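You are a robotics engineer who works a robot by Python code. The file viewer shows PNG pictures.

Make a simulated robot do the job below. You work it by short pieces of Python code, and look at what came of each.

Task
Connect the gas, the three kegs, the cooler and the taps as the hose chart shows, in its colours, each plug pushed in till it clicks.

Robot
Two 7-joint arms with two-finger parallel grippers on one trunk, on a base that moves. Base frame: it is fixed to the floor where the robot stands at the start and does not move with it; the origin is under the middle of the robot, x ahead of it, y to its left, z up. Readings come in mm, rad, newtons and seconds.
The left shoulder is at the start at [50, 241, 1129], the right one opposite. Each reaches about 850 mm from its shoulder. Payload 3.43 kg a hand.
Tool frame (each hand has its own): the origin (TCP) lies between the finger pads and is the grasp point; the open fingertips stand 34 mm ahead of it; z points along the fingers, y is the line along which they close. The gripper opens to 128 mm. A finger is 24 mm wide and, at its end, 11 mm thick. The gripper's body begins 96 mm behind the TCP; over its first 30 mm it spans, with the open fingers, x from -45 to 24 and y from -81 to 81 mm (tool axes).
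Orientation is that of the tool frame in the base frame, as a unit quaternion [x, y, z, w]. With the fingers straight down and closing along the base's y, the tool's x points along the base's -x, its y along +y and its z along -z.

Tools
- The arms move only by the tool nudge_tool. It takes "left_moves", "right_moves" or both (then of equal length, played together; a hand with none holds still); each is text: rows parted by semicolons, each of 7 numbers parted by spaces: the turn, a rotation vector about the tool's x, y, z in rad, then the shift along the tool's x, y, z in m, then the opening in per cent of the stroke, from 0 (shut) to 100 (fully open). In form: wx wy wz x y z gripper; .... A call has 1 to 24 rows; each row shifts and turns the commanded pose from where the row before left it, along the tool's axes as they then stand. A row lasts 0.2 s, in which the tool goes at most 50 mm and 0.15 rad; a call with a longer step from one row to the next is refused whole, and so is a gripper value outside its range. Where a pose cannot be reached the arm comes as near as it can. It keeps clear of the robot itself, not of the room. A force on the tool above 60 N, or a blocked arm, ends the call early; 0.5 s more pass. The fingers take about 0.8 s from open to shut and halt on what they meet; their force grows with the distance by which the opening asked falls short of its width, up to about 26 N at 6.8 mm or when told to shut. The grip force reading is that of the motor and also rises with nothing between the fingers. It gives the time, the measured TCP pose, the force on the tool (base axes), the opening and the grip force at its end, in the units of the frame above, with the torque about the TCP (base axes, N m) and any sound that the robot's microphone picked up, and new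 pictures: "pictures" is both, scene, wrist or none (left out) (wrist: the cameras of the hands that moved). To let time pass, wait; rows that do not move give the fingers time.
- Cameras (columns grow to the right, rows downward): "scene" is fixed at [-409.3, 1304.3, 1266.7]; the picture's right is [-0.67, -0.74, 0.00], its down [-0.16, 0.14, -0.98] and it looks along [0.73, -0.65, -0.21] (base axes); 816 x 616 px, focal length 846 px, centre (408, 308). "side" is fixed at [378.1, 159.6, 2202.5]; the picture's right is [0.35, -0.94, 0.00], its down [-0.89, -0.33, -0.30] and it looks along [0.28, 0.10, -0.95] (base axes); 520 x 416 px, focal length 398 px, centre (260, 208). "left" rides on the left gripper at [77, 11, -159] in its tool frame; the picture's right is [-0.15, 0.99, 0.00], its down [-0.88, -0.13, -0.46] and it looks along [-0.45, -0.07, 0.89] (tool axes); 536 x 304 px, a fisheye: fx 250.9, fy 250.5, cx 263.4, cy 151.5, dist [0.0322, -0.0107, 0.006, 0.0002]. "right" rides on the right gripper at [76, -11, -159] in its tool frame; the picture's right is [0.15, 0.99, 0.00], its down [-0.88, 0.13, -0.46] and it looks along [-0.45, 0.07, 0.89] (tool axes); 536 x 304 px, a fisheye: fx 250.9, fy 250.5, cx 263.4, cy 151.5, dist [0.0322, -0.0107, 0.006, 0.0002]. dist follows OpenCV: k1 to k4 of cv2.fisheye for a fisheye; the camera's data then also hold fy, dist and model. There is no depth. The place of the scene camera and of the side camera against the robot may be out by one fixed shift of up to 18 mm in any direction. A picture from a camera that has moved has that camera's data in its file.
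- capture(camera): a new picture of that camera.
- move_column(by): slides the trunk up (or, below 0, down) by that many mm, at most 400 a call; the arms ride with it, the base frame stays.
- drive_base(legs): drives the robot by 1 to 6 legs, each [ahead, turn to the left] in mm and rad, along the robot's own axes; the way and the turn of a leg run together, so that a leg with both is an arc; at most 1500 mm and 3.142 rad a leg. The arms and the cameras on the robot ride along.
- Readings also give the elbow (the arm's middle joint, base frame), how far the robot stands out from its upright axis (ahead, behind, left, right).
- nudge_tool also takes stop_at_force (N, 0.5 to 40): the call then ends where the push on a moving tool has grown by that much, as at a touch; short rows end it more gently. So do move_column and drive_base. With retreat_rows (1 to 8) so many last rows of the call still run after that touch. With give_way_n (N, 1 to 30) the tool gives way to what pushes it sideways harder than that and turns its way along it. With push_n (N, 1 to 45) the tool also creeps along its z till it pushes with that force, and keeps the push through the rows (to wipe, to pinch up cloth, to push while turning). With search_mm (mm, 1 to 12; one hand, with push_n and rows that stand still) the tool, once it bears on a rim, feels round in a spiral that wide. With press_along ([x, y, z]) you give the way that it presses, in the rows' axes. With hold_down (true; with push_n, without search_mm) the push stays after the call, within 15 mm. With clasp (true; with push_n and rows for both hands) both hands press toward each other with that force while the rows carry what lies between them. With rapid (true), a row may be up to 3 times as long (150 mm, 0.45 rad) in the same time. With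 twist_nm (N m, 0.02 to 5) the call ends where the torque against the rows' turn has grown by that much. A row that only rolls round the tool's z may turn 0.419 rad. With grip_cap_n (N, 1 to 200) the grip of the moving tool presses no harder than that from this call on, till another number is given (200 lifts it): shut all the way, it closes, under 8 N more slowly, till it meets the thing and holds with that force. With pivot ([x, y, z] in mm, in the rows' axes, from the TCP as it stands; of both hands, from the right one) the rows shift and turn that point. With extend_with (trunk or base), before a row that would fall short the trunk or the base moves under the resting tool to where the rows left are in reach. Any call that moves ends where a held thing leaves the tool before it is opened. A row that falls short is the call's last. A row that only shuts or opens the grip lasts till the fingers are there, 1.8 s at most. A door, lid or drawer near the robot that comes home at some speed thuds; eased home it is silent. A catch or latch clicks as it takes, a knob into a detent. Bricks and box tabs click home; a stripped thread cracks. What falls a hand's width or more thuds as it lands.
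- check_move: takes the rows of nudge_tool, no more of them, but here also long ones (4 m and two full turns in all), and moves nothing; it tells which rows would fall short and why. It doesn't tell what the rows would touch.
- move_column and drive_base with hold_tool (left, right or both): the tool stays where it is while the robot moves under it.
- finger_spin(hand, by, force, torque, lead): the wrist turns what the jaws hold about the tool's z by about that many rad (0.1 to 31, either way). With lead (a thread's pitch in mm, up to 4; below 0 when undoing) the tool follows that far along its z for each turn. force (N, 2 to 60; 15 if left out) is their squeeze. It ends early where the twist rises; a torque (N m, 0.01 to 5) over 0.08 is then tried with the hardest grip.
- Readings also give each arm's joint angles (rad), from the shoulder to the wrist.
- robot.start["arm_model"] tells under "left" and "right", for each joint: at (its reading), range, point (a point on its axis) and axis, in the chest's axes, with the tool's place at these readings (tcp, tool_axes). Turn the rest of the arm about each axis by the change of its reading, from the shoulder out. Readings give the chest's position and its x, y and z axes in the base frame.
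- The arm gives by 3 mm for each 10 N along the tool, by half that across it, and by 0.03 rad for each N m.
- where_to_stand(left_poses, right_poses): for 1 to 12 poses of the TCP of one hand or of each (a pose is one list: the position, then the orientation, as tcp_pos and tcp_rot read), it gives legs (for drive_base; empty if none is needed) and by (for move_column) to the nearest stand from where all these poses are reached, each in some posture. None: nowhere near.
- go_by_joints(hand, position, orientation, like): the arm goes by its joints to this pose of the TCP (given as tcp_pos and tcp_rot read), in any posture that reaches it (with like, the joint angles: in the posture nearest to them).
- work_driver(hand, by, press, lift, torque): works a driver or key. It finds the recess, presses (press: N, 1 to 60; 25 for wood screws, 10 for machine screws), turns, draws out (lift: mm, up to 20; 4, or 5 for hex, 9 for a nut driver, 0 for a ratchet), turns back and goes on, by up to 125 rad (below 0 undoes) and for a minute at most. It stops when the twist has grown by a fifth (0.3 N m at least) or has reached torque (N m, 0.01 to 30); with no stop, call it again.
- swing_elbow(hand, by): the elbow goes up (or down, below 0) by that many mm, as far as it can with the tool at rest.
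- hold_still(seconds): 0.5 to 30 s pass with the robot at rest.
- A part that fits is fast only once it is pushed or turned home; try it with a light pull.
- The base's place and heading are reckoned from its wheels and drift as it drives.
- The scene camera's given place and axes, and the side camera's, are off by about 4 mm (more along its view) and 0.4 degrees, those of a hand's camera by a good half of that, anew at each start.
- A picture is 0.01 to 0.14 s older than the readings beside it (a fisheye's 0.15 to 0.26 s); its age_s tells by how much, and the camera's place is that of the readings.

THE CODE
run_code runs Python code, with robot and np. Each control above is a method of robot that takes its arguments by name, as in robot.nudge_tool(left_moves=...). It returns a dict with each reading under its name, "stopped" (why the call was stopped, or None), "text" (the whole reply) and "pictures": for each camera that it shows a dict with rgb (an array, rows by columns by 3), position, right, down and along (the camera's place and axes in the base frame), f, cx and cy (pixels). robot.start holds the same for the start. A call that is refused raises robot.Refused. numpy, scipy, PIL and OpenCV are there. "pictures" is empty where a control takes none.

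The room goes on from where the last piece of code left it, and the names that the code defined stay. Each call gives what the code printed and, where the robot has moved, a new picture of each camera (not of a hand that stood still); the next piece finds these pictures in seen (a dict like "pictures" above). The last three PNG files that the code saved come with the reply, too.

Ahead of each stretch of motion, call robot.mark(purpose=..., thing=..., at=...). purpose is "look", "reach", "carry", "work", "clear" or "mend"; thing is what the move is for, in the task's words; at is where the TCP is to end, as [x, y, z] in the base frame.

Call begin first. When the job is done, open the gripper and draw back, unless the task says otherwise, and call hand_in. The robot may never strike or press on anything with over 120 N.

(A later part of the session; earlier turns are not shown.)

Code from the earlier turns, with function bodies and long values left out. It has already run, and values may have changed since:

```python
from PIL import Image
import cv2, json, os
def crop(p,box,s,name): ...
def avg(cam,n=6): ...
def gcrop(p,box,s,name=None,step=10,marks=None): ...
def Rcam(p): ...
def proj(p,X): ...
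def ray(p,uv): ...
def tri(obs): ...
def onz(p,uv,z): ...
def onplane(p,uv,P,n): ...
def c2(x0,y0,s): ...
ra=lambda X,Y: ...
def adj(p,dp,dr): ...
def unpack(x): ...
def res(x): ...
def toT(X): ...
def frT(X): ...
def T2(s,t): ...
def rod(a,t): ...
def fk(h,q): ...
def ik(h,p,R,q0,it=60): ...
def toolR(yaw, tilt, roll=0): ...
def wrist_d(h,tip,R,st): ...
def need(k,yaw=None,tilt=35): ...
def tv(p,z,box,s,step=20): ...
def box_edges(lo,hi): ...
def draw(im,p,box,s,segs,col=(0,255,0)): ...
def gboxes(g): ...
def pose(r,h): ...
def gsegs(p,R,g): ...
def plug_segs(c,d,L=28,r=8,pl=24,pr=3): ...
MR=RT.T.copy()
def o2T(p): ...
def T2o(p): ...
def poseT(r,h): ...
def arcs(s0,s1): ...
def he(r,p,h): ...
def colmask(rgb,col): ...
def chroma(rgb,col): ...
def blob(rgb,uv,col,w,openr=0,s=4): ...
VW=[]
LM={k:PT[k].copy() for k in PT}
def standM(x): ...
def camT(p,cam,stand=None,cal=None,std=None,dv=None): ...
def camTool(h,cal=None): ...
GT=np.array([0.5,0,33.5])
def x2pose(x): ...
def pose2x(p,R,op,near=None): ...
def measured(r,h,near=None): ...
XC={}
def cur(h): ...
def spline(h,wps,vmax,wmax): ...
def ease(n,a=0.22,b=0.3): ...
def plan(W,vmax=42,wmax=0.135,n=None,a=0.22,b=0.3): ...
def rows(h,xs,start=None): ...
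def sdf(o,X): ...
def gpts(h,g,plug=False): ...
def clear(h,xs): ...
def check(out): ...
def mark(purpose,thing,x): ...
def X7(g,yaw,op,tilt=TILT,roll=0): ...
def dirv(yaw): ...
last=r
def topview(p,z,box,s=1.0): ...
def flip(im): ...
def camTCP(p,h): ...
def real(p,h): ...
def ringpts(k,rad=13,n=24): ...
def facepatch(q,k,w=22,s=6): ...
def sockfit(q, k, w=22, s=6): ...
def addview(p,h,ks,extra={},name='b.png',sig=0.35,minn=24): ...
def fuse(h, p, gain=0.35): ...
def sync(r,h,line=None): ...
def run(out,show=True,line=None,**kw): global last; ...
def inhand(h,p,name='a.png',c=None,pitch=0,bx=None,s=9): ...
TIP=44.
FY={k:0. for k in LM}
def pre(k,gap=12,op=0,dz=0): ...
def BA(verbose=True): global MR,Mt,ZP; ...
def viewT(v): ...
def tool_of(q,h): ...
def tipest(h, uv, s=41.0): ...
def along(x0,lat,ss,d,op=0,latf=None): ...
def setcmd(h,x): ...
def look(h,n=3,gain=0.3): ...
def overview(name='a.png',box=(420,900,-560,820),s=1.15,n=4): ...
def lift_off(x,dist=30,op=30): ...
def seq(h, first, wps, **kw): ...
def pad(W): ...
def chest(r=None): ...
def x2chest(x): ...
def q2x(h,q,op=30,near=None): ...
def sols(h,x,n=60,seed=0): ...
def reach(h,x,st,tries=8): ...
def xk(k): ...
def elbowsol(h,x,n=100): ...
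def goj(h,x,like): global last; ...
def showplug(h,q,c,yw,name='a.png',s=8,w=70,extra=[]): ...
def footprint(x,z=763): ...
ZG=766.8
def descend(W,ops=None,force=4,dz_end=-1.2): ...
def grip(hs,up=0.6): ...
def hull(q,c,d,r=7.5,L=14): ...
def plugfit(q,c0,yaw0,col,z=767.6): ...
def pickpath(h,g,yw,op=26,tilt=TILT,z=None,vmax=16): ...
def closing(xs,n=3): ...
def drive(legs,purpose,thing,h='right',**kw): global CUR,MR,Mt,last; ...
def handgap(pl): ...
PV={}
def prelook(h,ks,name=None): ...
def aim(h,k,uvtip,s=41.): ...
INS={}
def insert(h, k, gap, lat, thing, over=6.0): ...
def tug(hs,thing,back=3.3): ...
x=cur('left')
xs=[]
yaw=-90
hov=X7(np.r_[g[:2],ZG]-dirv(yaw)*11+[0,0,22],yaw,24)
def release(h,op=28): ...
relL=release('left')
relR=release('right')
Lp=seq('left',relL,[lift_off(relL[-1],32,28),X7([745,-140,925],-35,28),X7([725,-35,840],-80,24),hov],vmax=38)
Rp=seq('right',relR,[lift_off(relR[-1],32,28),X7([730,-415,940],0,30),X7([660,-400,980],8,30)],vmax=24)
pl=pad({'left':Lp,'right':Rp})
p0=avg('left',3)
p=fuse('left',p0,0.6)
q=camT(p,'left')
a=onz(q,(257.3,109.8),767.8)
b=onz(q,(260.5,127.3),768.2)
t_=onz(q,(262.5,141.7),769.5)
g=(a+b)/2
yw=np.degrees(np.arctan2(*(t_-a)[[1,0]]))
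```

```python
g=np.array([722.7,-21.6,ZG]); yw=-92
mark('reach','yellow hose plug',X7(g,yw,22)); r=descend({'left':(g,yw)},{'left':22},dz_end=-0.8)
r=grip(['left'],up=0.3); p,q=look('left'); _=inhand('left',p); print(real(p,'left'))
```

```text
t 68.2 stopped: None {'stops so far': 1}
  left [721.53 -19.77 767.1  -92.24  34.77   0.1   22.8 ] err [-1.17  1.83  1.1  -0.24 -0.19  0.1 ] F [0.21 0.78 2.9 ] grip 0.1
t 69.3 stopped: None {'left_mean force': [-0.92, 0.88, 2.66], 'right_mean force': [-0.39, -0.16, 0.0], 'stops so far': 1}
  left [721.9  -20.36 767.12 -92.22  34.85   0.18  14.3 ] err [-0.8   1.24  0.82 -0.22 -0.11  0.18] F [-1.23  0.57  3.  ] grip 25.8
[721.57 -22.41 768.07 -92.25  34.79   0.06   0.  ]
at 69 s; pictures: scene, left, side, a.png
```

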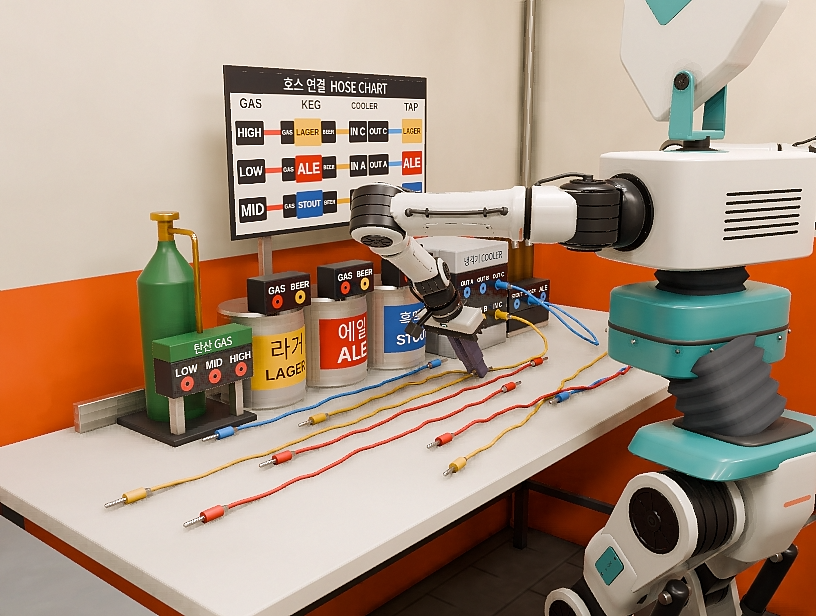

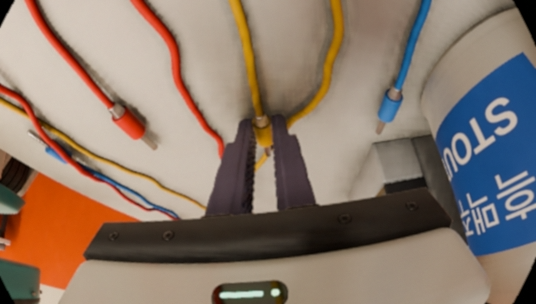

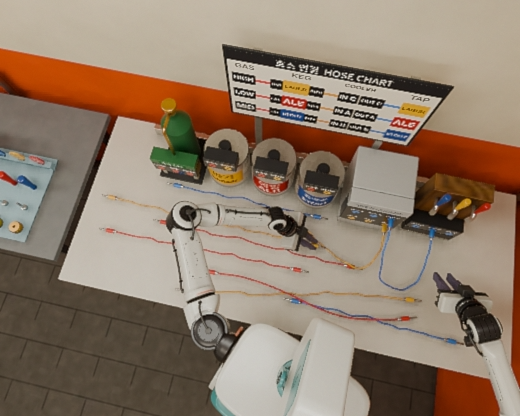

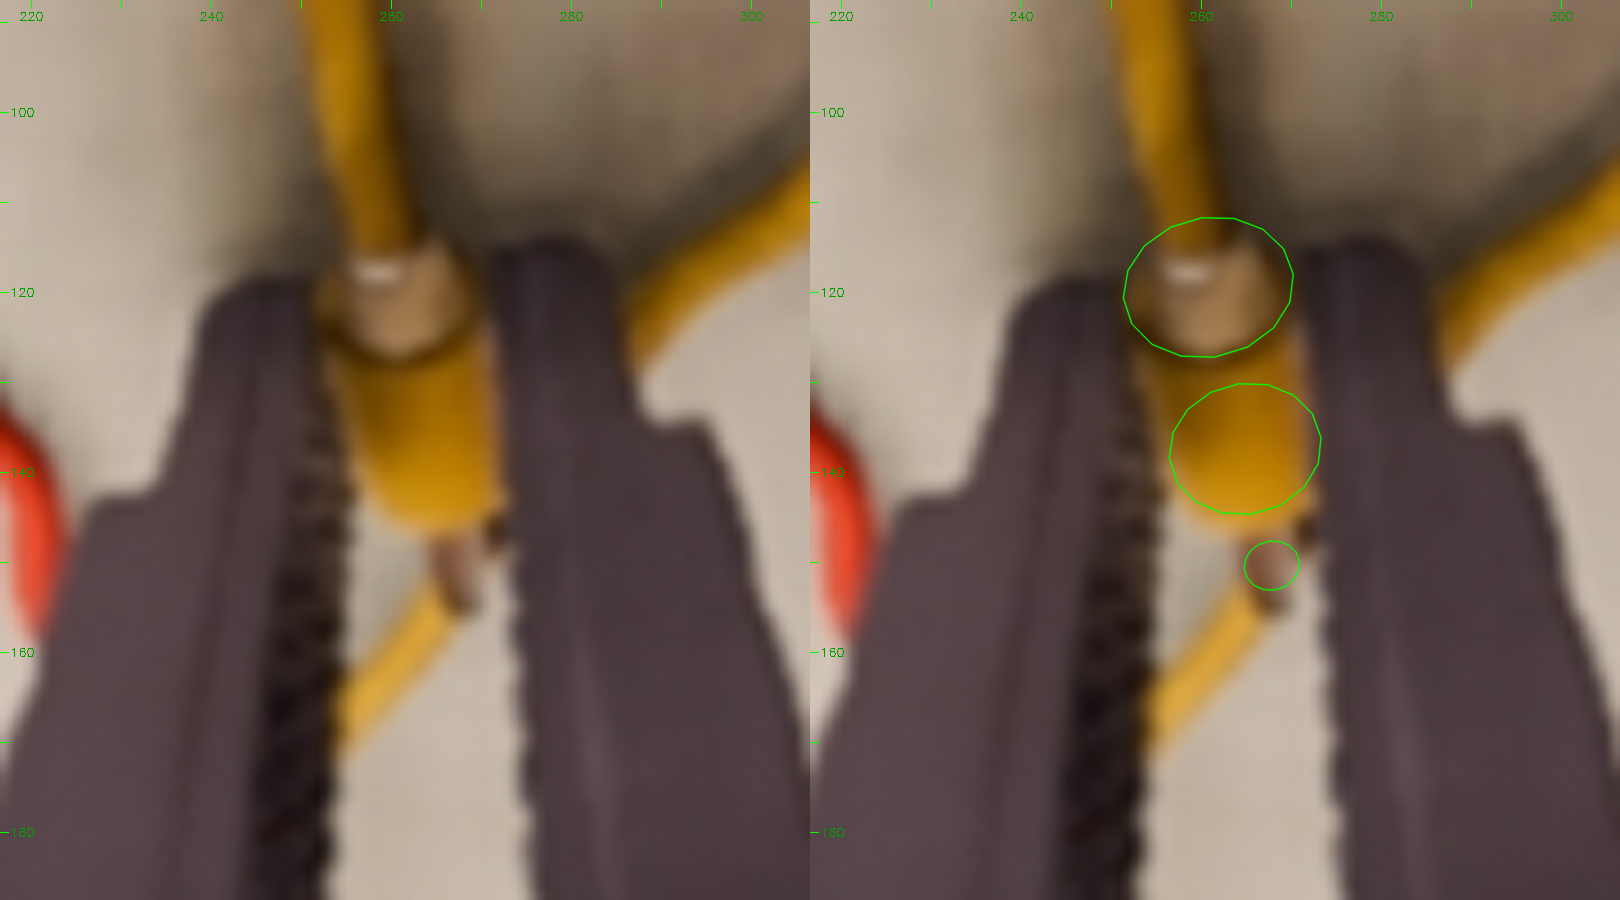

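```python
tgt=pre('IB',14,dz=-0.5)
pl=plan({'left':[X7([725,-32,800],-86,0),X7([742,-110,838],-42,0),X7([762,-178,836],-6,0),tgt]},vmax=36,wmax=0.13); check(pl)
mark('carry','yellow hose plug to cooler IN B',tgt); r=run(pl)
im=prelook('left',['IA','IB','OA','OB','TS'],'b.png'); Image.fromarray(im).save('a.png'); BA()
```

```text
left 16 rows {'finger': (47.0, 'cooler', 15), 'body': (70.1, 'headS', 0), 'cam': (113.9, 'headA', 0)}
every row is in reach
t 72.9 stopped: None {'stops so far': 1}
  left [ 775.9  -188.39  833.23   -0.12   34.89    0.21   14.4 ] err [-1.58 -1.33  0.54 -0.12 -0.11  0.21] F [0.48 0.54 0.  ] grip 26.3
  IA (array([-0.57,  1.43]), np.float64(12.42), 71)
  IB (array([-0.78,  1.42]), np.float64(12.22), 35)
  OA None
  OB None
  TS (array([-0.34,  1.52]), np.float64(12.54), 53)
left nominal tip [267.98 151.22] box (np.int64(245), np.int64(106), np.int64(289), np.int64(176))
cost 57.8 n 600 ZP 768.3 dv [-0.18  0.38 -0.88  0.3   0.74  0.15]
left [ 1.06 -0.66 -1.25 -2.49  0.39 -4.02]
right [-0.56  0.3  -0.25 -2.25  3.32  0.63]
{0: array([0., 0., 0.]), 1: array([-2.59, -1.27, -0.04]), 2: array([ 0.,  0., -0.]), 3: array([-3.77, -2.81, -3.22])}
at 73 s; pictures: scene, left, side, b.png, a.png
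```

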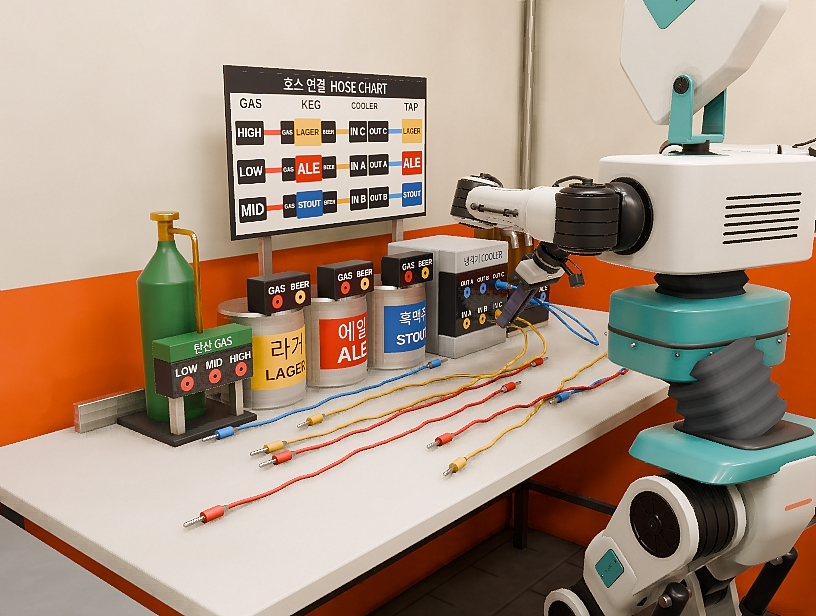

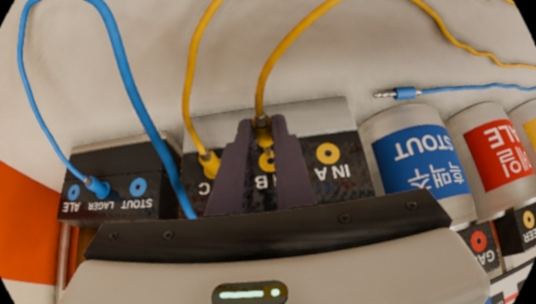

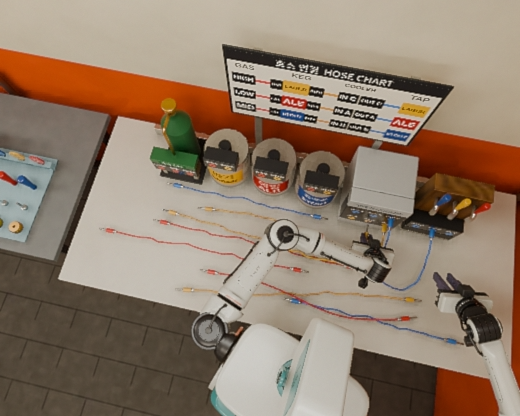

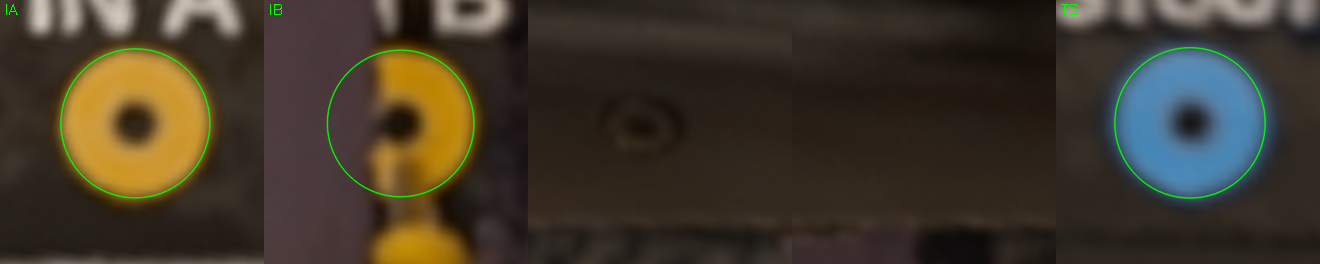

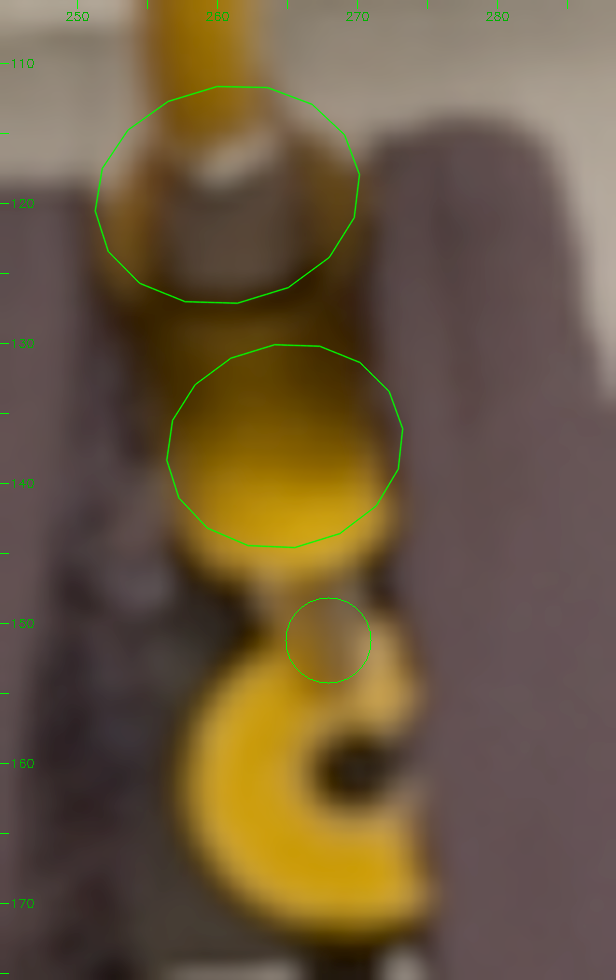

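```python
def insert(h,k,gap,lat,thing,over=6.0,ff=(0,0,1.2)):
    x0=cur(h); d=dirv(FY[k]); INS[h]=(x0,lat,gap,d)
    ss=list(np.linspace(0,gap-3,4)[1:])+[gap+1,gap+5,gap+9]
    xs=along(x0,lat,ss,d,latf=[0.5,0.9]); mark('work',thing,along(x0,lat,[gap+30],d)[0])
    r=run({h:xs},stop_at_force=7,line=d)
    if r['stopped']: return r
    F=MR@np.array(r[h+'_ft_force'])
    if np.linalg.norm(F)>7.5: print('high force'); return r
    xs=along(x0,lat,gap+np.array([14,19,24,28,31,33.5,30+over,30+over]),d)
    xs[:,:3]+=np.outer([0.4,0.7,0.8,0.9,1,1,1,1],ff)
    return run({h:xs},stop_at_force=22)
gL,lL=aim('left','IB',(267.7,152.9),42.)
r=insert('left','IB',gL,lL,'yellow hose plug into cooler IN B',ff=(0,0.8,1.2))
p,q=look('left',gain=0); _=inhand('left',p)
```

```text
left IB tip (ahead,left,up) [42.   -0.49  1.22] gap 13.9 fix [0.   0.6  0.39] socket px [270.04 160.53]
t 74.7 stopped: None {'stops so far': 1}
  left [ 798.01 -185.79  833.25   -0.27   34.63    0.15   14.3 ] err [-1.88  0.83  0.08 -0.22 -0.34  0.12] F [-4.32  0.9   0.7 ] grip 26.1
t 76.4 stopped: None {'heard': 'snap', 'stops so far': 1}
  left [ 818.08 -186.58  833.18   -0.27   33.8     0.2    14.  ] err [-8.81 -0.76 -1.19 -0.22 -1.17  0.18] F [-14.92   2.37   2.8 ] grip 25.7
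at 76 s; pictures: scene, left, side, a.png
```

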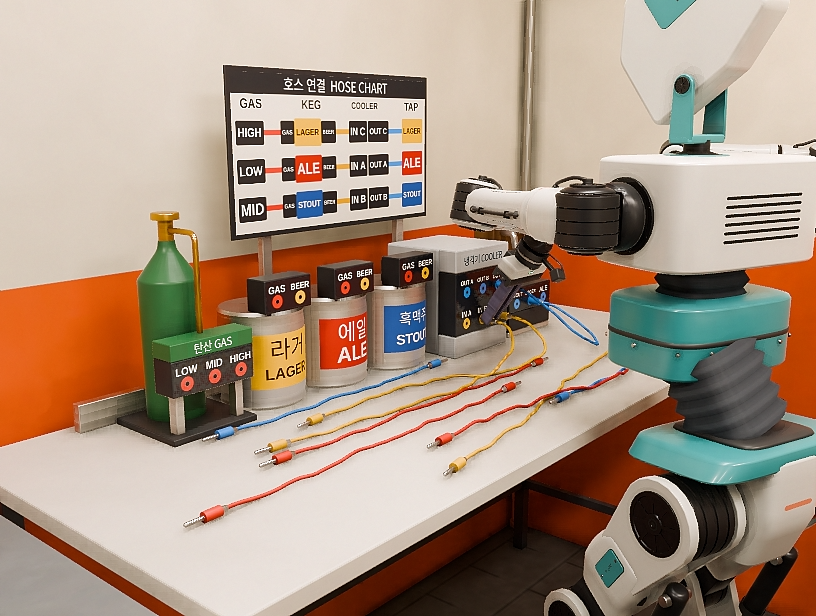

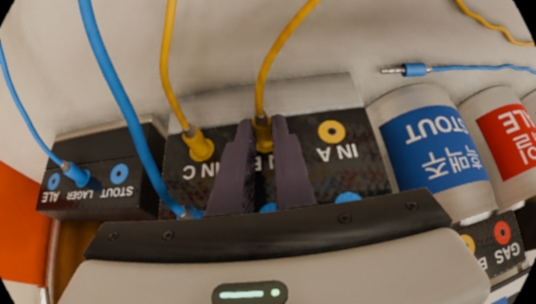

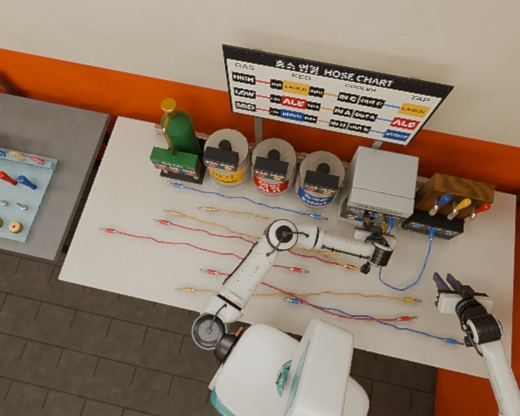

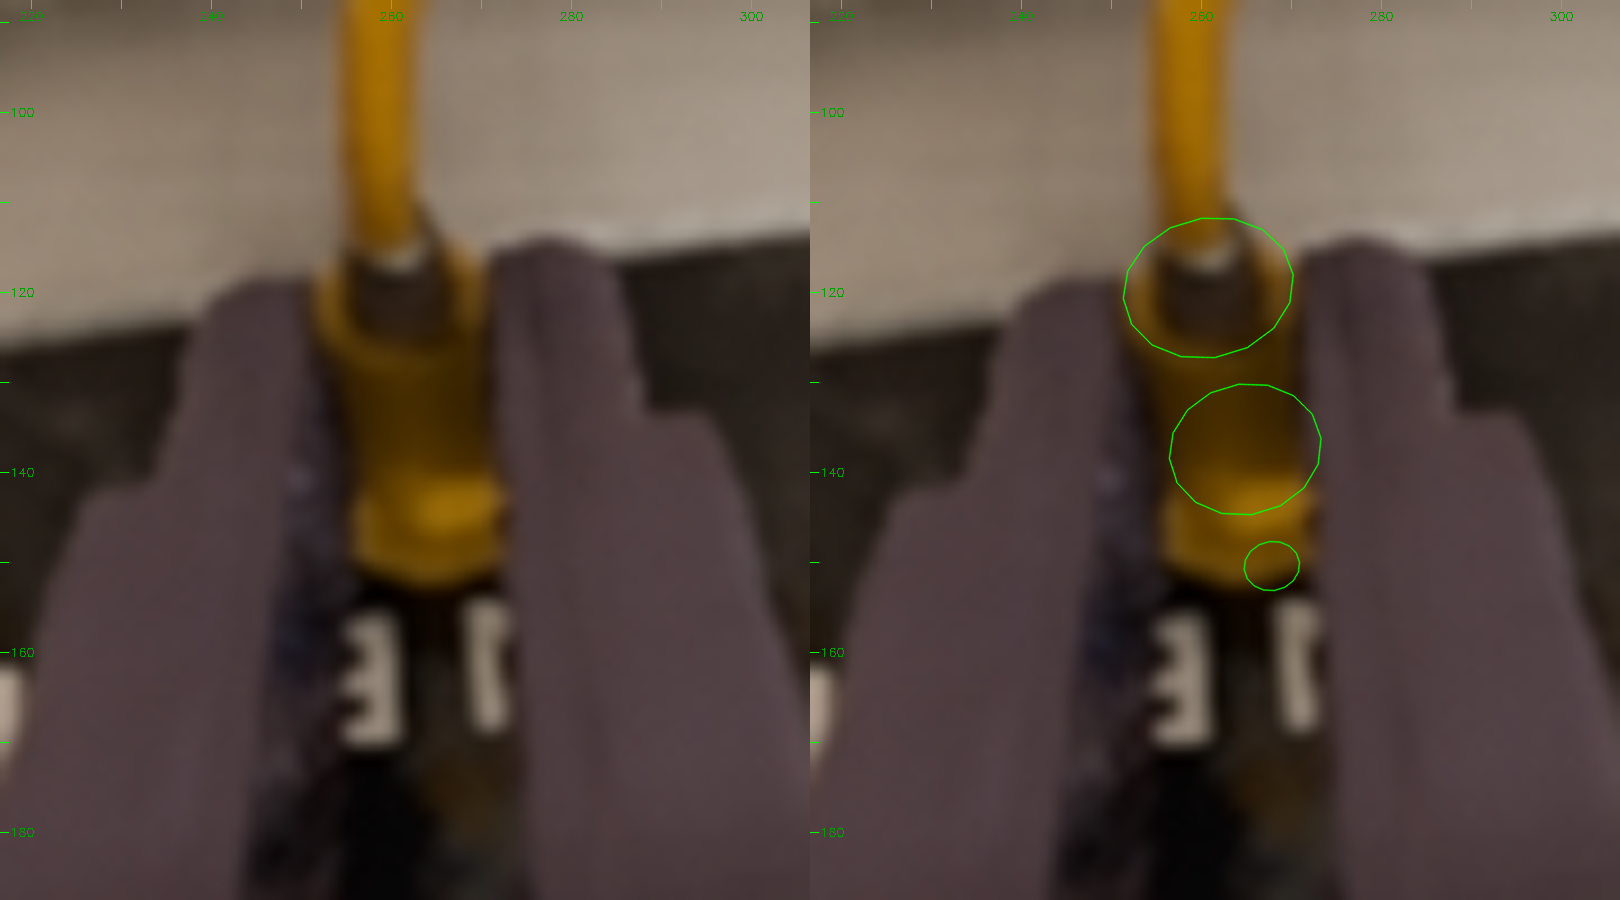

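```python
r=tug(['left'],'yellow hose plug in cooler IN B',back=4.3)
g=LM['B1R'].copy(); g[2]=ZG
for yw in (-70,-65,-60,-56): print(yw,clear('left',X7(g,yw,28)),clear('left',X7(g-dirv(yw)*11+[0,0,20],yw,28)),clear('left',X7(g-dirv(yw)*20+[0,0,20],yw,28)))
sv=camT(avg('side',4),'side'); Image.fromarray(tv(sv,763,(600,900,-300,650),1.6,50)).save('a.png')
```

```text
t 77.5 stopped: None {'left_mean force': [1.94, -1.67, 2.48], 'right_mean force': [0.51, -0.47, -0.7], 'stops so far': 1}
  left [ 818.07 -186.58  832.99   -0.34   34.76   -0.08   14.  ] err [ 1.48  0.05 -0.18 -0.29 -0.21 -0.11] F [ 2.01 -1.49  1.3 ] grip 26.5
-70 {'finger': (5.1, 'kegS', 0), 'body': (-1.9, 'kegS', 0), 'cam': (65.6, 'kegA', 0)} {'finger': (7.2, 'kegS', 0), 'body': (2.2, 'headS', 0), 'cam': (66.7, 'kegA', 0)} {'finger': (9.2, 'kegS', 0), 'body': (9.2, 'headS', 0), 'cam': (68.1, 'kegA', 0)}
-65 {'finger': (5.3, 'kegS', 0), 'body': (5.2, 'kegS', 0), 'cam': (78.9, 'kegA', 0)} {'finger': (7.7, 'kegS', 0), 'body': (5.4, 'headS', 0), 'cam': (81.0, 'kegA', 0)} {'finger': (10.7, 'kegS', 0), 'body': (11.9, 'headS', 0), 'cam': (83.3, 'kegA', 0)}
-60 {'finger': (4.9, 'kegS', 0), 'body': (9.6, 'headS', 0), 'cam': (92.4, 'kegA', 0)} {'finger': (8.5, 'kegS', 0), 'body': (7.2, 'headS', 0), 'cam': (95.4, 'kegA', 0)} {'finger': (12.3, 'kegS', 0), 'body': (14.9, 'headS', 0), 'cam': (98.3, 'kegA', 0)}
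-56 {'finger': (4.7, 'kegS', 0), 'body': (13.0, 'headS', 0), 'cam': (103.1, 'kegA', 0)} {'finger': (9.3, 'kegS', 0), 'body': (10.6, 'headS', 0), 'cam': (106.8, 'kegA', 0)} {'finger': (13.8, 'kegS', 0), 'body': (19.1, 'headS', 0), 'cam': (110.3, 'kegA', 0)}
at 78 s; pictures: scene, side, a.png
```

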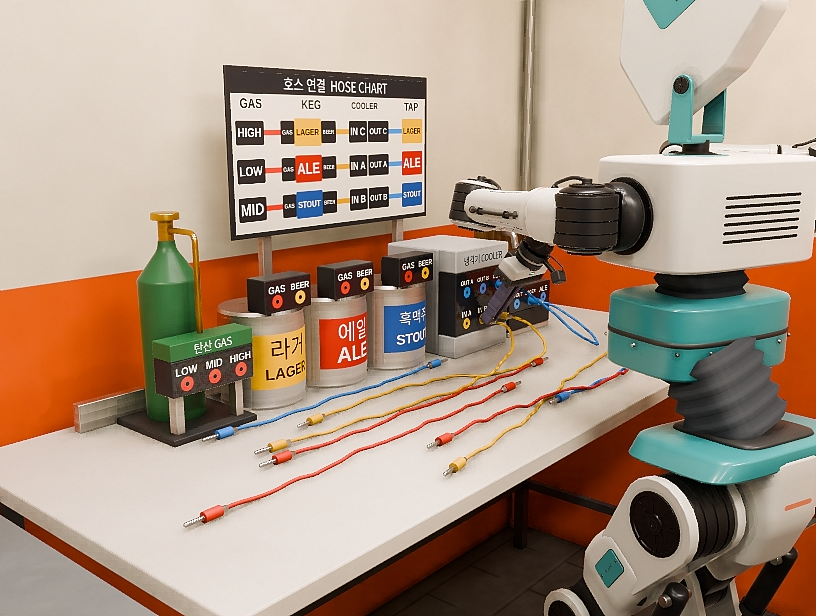

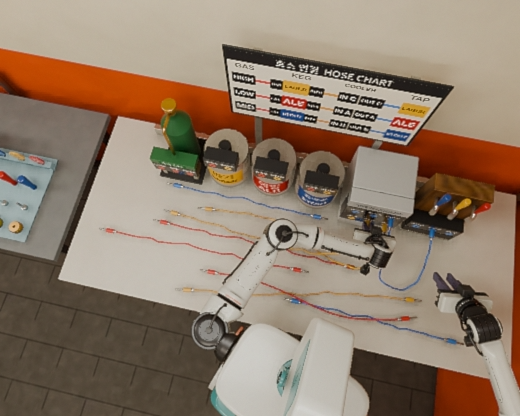

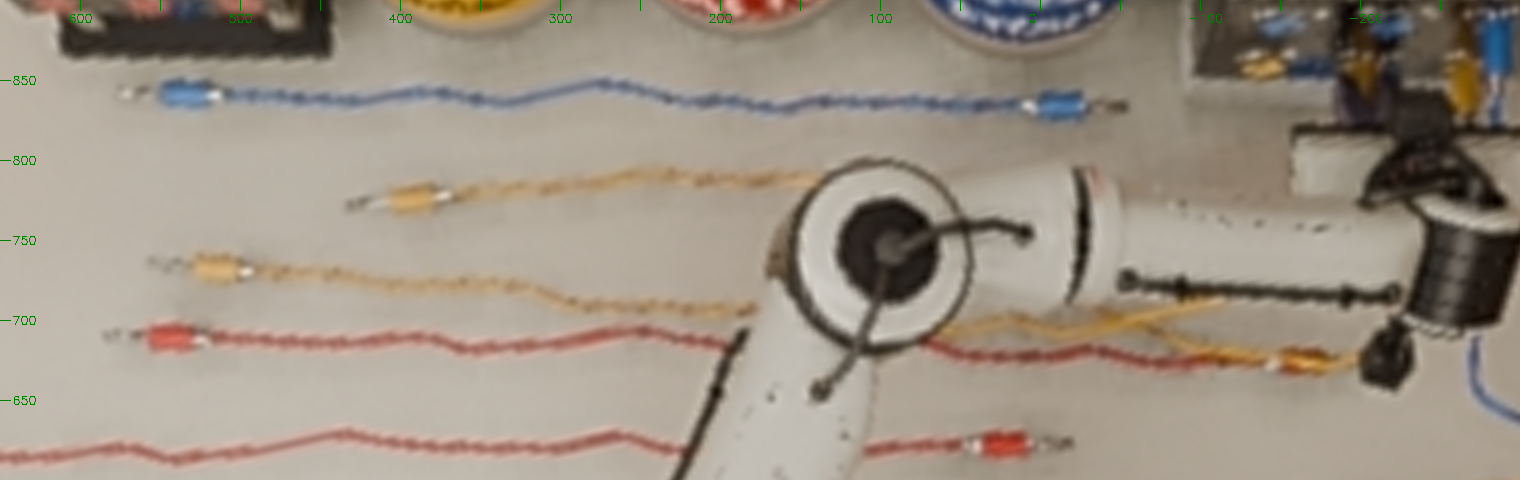

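```python
for tl in (40,43,46):
  for yw in (-78,-74,-70):
    gg=g+[0,0,1.3]; print(tl,yw,clear('left',X7(gg,yw,27,tl)),min(c[0] for c in clear('left',X7(gg-dirv(yw)*16+[0,0,20],yw,27,tl)).values()))
# keg outline check in earlier close views
def circ(c,r,z,n=48):
    t=np.linspace(0,2*np.pi,n+1); P_=np.c_[c[0]+r*np.cos(t),c[1]+r*np.sin(t),np.full(n+1,z)]; return list(zip(P_[:-1],P_[1:]))
v=[v for v in VW if v['cam']=='right' and 'SB' in v['obs']][0]; qq=viewT(v); bx=(330,30,536,280); im=gcrop(qq,bx,4)
draw(im,qq,bx,4,circ((938,12),77,761)+circ((938,12),77,946)+box_edges((859.5,-43,940),(907,67,999))); Image.fromarray(im).save('a.png')
```

```text
40 -78 {'finger': (3.2, 'kegS', 0), 'body': (-3.4, 'kegS', 0), 'cam': (43.9, 'kegA', 0)} 7.5
40 -74 {'finger': (5.0, 'kegS', 0), 'body': (2.8, 'kegS', 0), 'cam': (55.2, 'kegA', 0)} 8.1
40 -70 {'finger': (6.6, 'kegS', 0), 'body': (8.9, 'kegS', 0), 'cam': (66.5, 'kegA', 0)} 8.8
43 -78 {'finger': (3.6, 'kegS', 0), 'body': (2.8, 'kegS', 0), 'cam': (43.9, 'kegA', 0)} 7.5
43 -74 {'finger': (5.6, 'kegS', 0), 'body': (9.2, 'kegS', 0), 'cam': (55.5, 'kegA', 0)} 8.1
43 -70 {'finger': (6.6, 'kegS', 0), 'body': (15.5, 'kegS', 0), 'cam': (67.3, 'kegA', 0)} 8.9
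46 -78 {'finger': (4.2, 'kegS', 0), 'body': (9.0, 'kegS', 0), 'cam': (44.0, 'kegA', 0)} 7.5
46 -74 {'finger': (6.3, 'kegS', 0), 'body': (15.5, 'kegS', 0), 'cam': (56.0, 'kegA', 0)} 8.2
46 -70 {'finger': (6.6, 'kegS', 0), 'body': (22.0, 'kegS', 0), 'cam': (68.1, 'kegA', 0)} 9.0
at 78 s; pictures: a.png
```

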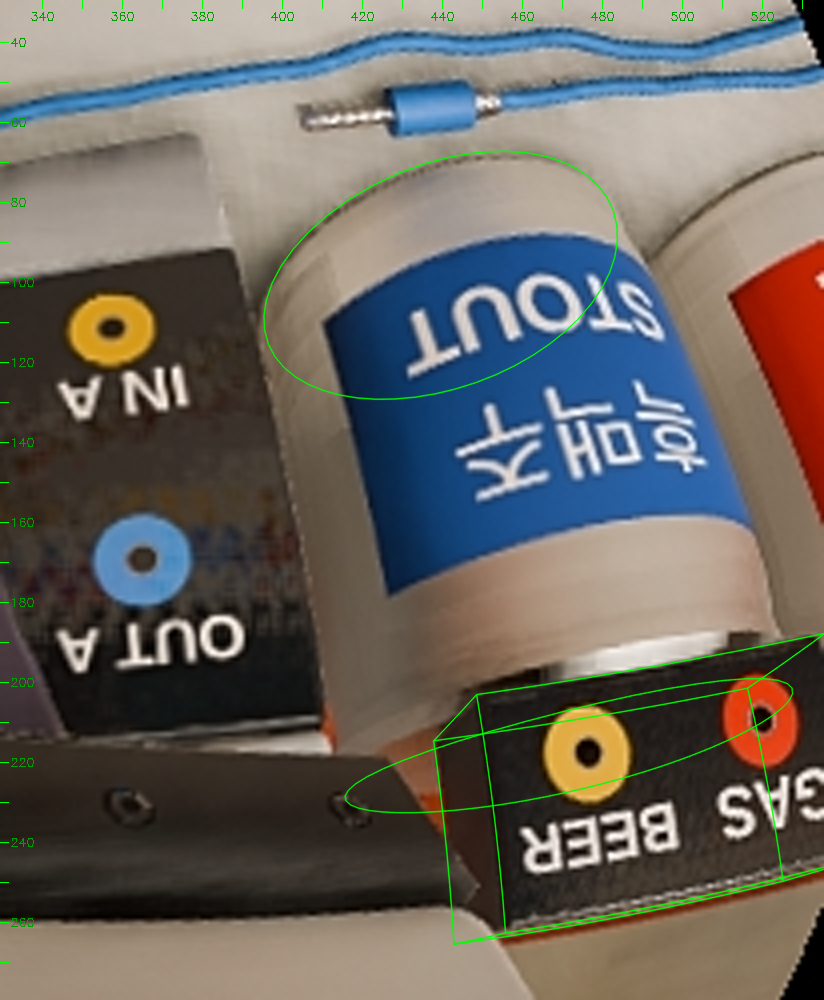

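```python
TLH={'left':35.,'right':35.}
def tipest(h,uv,s=41.):
    d=toolR(0,TLH[h]).T@np.array([1.,0,0]); return onplane(camTool(h),uv,GT+d*s,d)
def pre(k,gap=12,op=0,dz=0,tilt=35.): return X7(LM[k]-dirv(FY[k])*(TIP+gap)+[0,0,dz],FY[k],op,tilt)
def aim(h,k,uvtip,s=41.):
    v=PV[h]; q=viewT(v); tp,tR=tool_of(q,h); tt=tipest(h,uvtip,s); tipT=tp+tR@tt
    d=dirv(FY[k]); e=LM[k]-tipT; gap=e@d-3; lat=e-d*(e@d)
    print(h,k,'tip (ahead,left,up)',toolR(0,TLH[h])@(tt-GT),'gap %.1f'%gap,'fix',lat,'socket px',proj(q,LM[k])[0])
    return gap,lat
def handimg(h,p,s=12,gam=0.8):
    ct_=camTool(h); ct_['rgb']=p['rgb']; d=toolR(0,TLH[h]).T@np.array([1.,0,0]); c=proj(ct_,GT+d*41)[0]; ci=proj(ct_,GT)[0].astype(int)
    bx=(ci[0]-24,ci[1]-24,ci[0]+24,ci[1]+48); im=gcrop(ct_,bx,s,step=5); im=np.clip((im/255.)**gam*255,0,255).astype(np.uint8); im2=im.copy()
    cv2.circle(im2,tuple(((c-bx[:2]+0.5)*s).astype(int).tolist()),int(3.1*s),(0,255,0),1); print(h,'nominal tip',c)
    e1=np.array([0,1.,0]); e2=np.cross(d,e1); S=[]
    for s_ in (14,-14):
        pts=[GT+d*s_+7.5*(np.cos(t)*e1+np.sin(t)*e2) for t in np.linspace(0,2*np.pi,17)]; S+=list(zip(pts[:-1],pts[1:]))
    return draw(im2,ct_,bx,s,S)
def prelook(h,ks,name=None):
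    p,q=look(h); addview(p,h,ks,name=name,sig=0.25); PV[h]=VW[-1]; return handimg(h,p)
def save(ims,name='a.png'): Image.fromarray(np.hstack(ims)).save(name)
yaw=-71; hov=X7(g-dirv(yaw)*17+[0,0,21],yaw,29,42)
rel=release('left'); Lp=seq('left',rel,[lift_off(rel[-1],32,28),X7([775,-120,872],-25,29,38),X7([800,-12,820],-64,29,42),hov],vmax=36); check({'left':Lp})
mark('reach','blue hose plug',hov); r=run({'left':Lp})
p,q=look('left',gain=0.5); g,yw=plugfit(q,g,-90,'B'); _=showplug('left',q,g,yw,extra=footprint(X7([g[0],g[1],768],yaw,28,42)),w=55,s=9); print(real(p,'left'),LM['B1R'])
```

```text
left 18 rows {'finger': (7.9, 'cooler', 1), 'body': (18.9, 'headA', 17), 'cam': (67.3, 'kegA', 17)}
every row is in reach
t 81.7 stopped: None {'stops so far': 1}
  left [825.81   2.9  788.27 -70.98  42.     0.09  28.2 ] err [-0.48 -1.16  0.47  0.02  0.    0.09] F [0.25 0.37 0.2 ] grip 0.0
plug [830.65  -9.94 -90.54] score 33.0
box (np.int64(207), np.int64(60), np.int64(317), np.int64(170)) scale 9
[826.01   3.18 788.49 -70.94  41.96  -0.    29.  ] [831.82 -12.02 768.26]
at 82 s; pictures: scene, left, side, a.png
```

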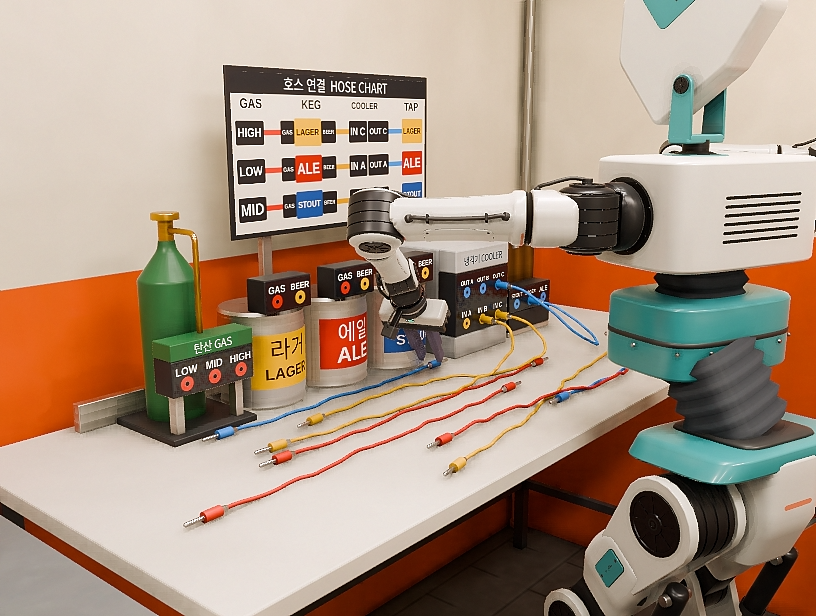

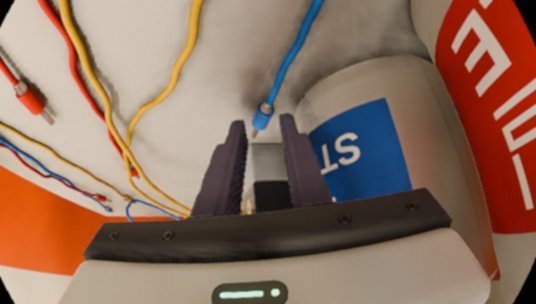

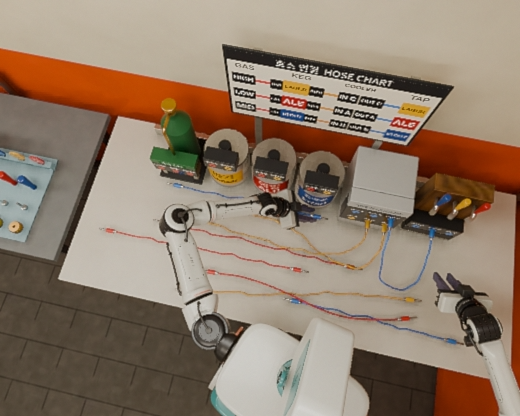

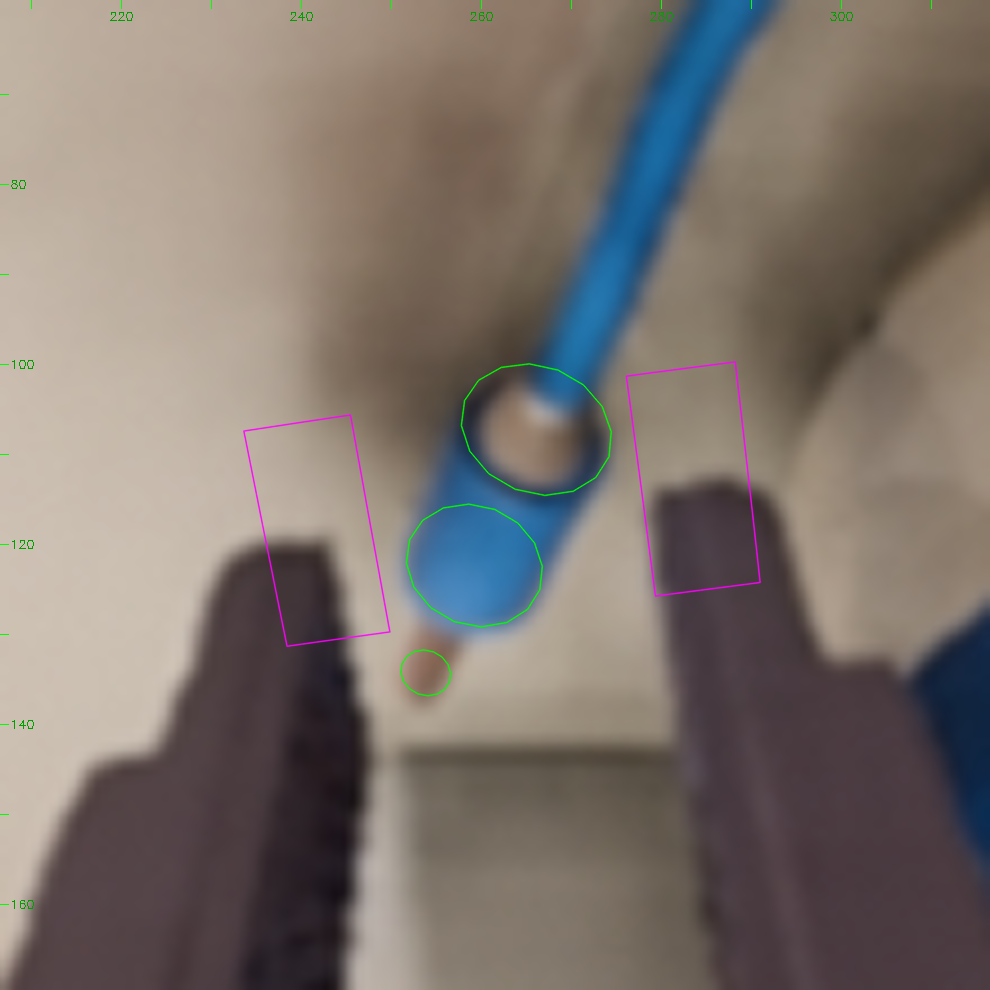

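```python
g=np.array([831.2,-12.5,ZG]); TLH['left']=42.
mark('reach','blue hose plug',X7(g,yaw,28,42)); r=descend({'left':(g,yaw)},{'left':28},dz_end=0.5)
r=grip(['left'],up=0.3); p,q=look('left'); save([handimg('left',p)]); print(real(p,'left'))
```

```text
t 83.5 stopped: None {'stops so far': 1}
  left [831.98 -10.99 767.31 -70.82  41.84   0.07  28.3 ] err [ 0.78  1.51  0.01  0.18 -0.12  0.07] F [0.28 0.57 2.4 ] grip 0.0
t 84.7 stopped: None {'left_mean force': [-0.25, -0.11, 3.03], 'right_mean force': [0.23, 0.51, -0.27], 'stops so far': 1}
  left [831.97 -11.19 767.69 -71.36  42.05  -0.04  14.3 ] err [ 0.77  1.31  0.09 -0.36  0.09 -0.04] F [-0.94  0.53  2.8 ] grip 26.0
left nominal tip [267.48 146.66]
[832.2  -12.76 769.39 -71.2   41.95  -0.07   0.  ]
at 85 s; pictures: scene, left, side, a.png
```

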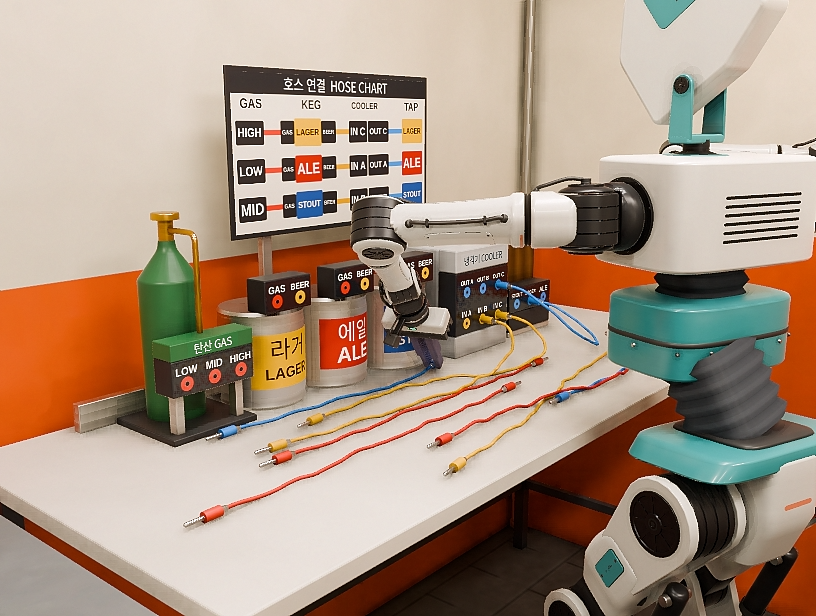

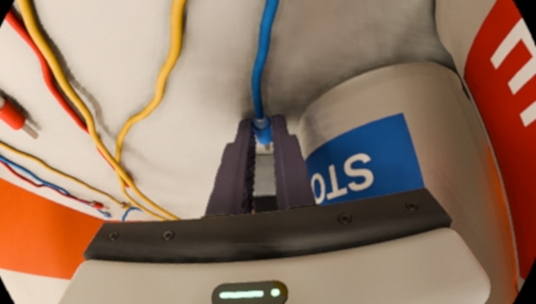

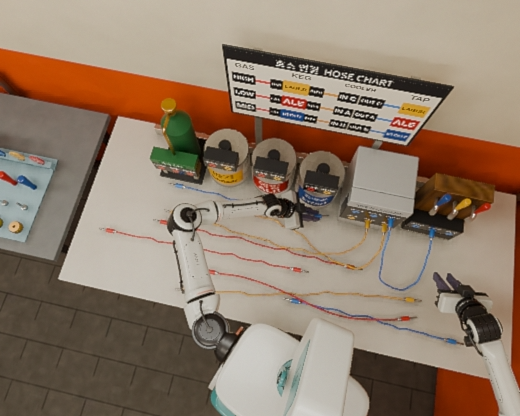

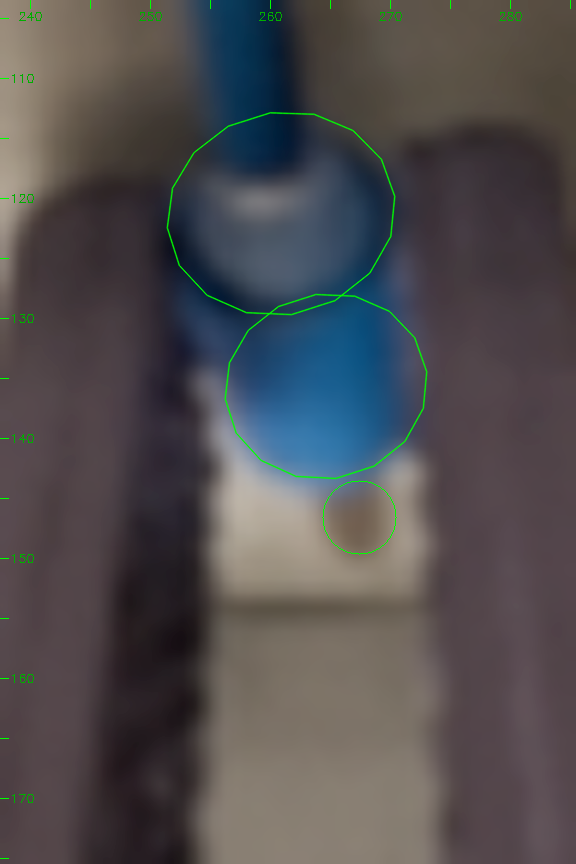

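```python
tgt=pre('OB',14,tilt=42)
pl=plan({'left':[X7([815,-20,800],-66,0,42),X7([765,-110,885],-36,0,42),X7([752,-188,910],-4,0,42),tgt]},vmax=34,wmax=0.13); check(pl)
mark('carry','blue hose plug to cooler OUT B',tgt); r=run(pl)
save([prelook('left',['IA','OA','OB','TS','SB'],'b.png')]); BA()
```

```text
left 13 rows {'finger': (19.8, 'kegS', 0), 'body': (9.5, 'headS', 1), 'cam': (75.4, 'kegA', 0)}
every row is in reach
t 87.8 stopped: None {'stops so far': 1}
  left [ 776.95 -186.69  903.04   -0.18   42.19    0.22   14.3 ] err [-0.41  0.33 -0.41 -0.18  0.19  0.22] F [-0.98  0.94 -0.2 ] grip 26.0
  IA (array([-0.7 ,  1.66]), np.float64(12.5), 66)
  OA (array([-0.56,  1.62]), np.float64(12.41), 70)
  OB (array([-0.99,  1.87]), np.float64(11.86), 36)
  TS (array([-0.36,  1.77]), np.float64(12.51), 48)
  SB (array([-0.65,  1.52]), np.float64(12.6), 41)
left nominal tip [267.48 146.66]
cost 60.5 n 616 ZP 768.41 dv [-0.1   0.49 -1.16  0.21  0.88  0.08]
left [ 1.12 -0.7  -1.24 -2.41  0.17 -4.1 ]
right [-0.56  0.33 -0.32 -2.26  3.3   0.57]
{0: array([0., 0., 0.]), 1: array([-2.64, -1.26, -0.  ]), 2: array([-0.,  0.,  0.]), 3: array([-3.8 , -2.48, -3.44])}
at 88 s; pictures: scene, left, side, b.png, a.png
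```

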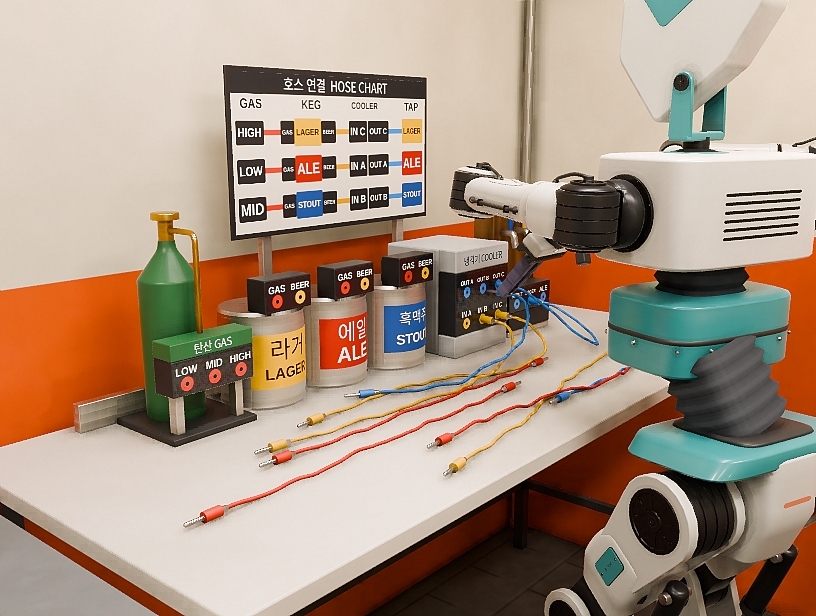

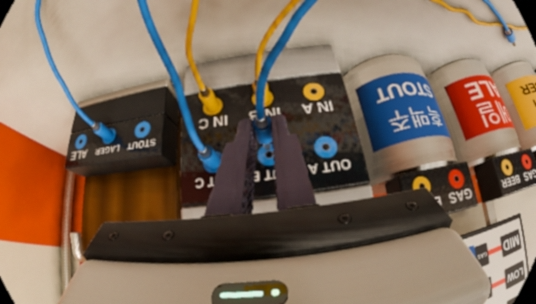

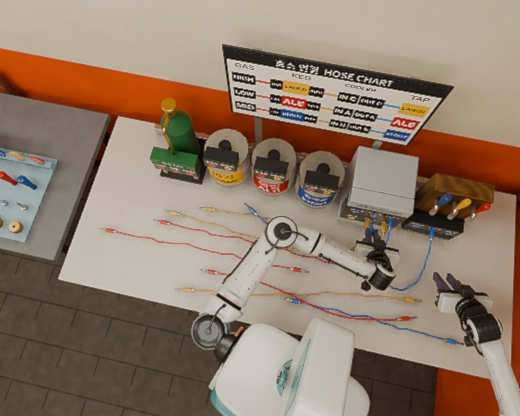

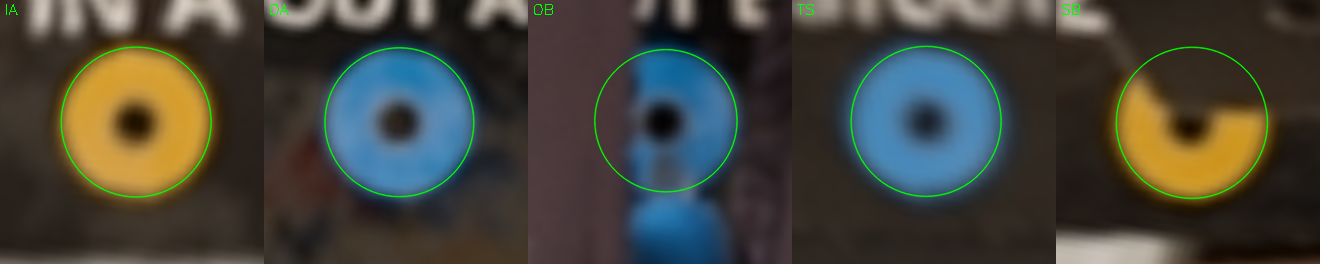

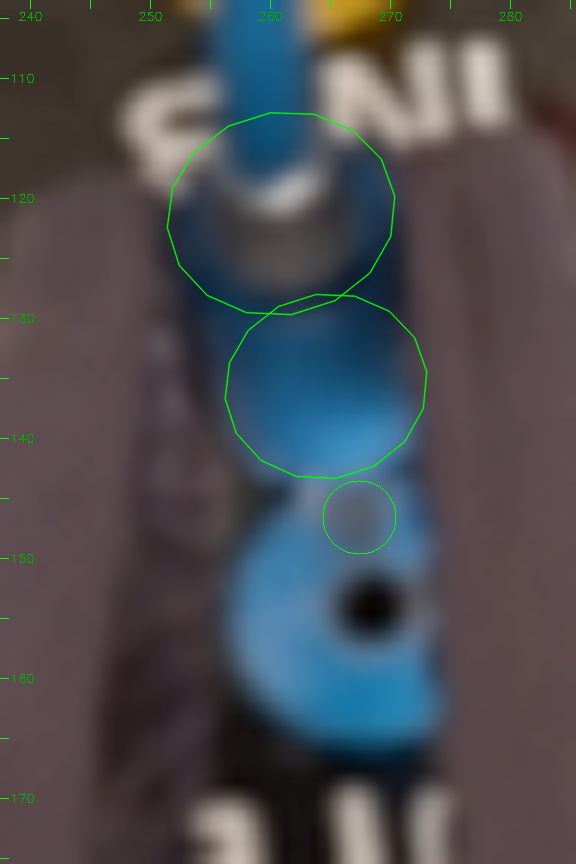

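```python
gL,lL=aim('left','OB',(267.4,147.2),42.)
r=insert('left','OB',gL,lL,'blue hose plug into cooler OUT B',ff=(0,1.0,1.2))
p,q=look('left',gain=0); save([handimg('left',p)])
```

```text
left OB tip (ahead,left,up) [42.   -0.18  0.1 ] gap 13.3 fix [ 0.   -0.74  1.43] socket px [268.33 154.19]
t 89.6 stopped: None {'stops so far': 1}
  left [ 796.99 -186.5   902.61   -0.     41.84    0.42   14.1 ] err [-2.5   0.91 -2.27  0.04 -0.2   0.38] F [-4.21  2.4   0.7 ] grip 25.8
t 91.4 stopped: None {'heard': 'snap', 'stops so far': 1}
  left [ 817.02 -187.48  905.94   -0.15   40.86    0.42   14.3 ] err [-9.47 -1.07 -0.14 -0.11 -1.18  0.38] F [-17.76   3.68   1.4 ] grip 26.4
left nominal tip [267.48 146.72]
at 91 s; pictures: scene, left, side, a.png
```

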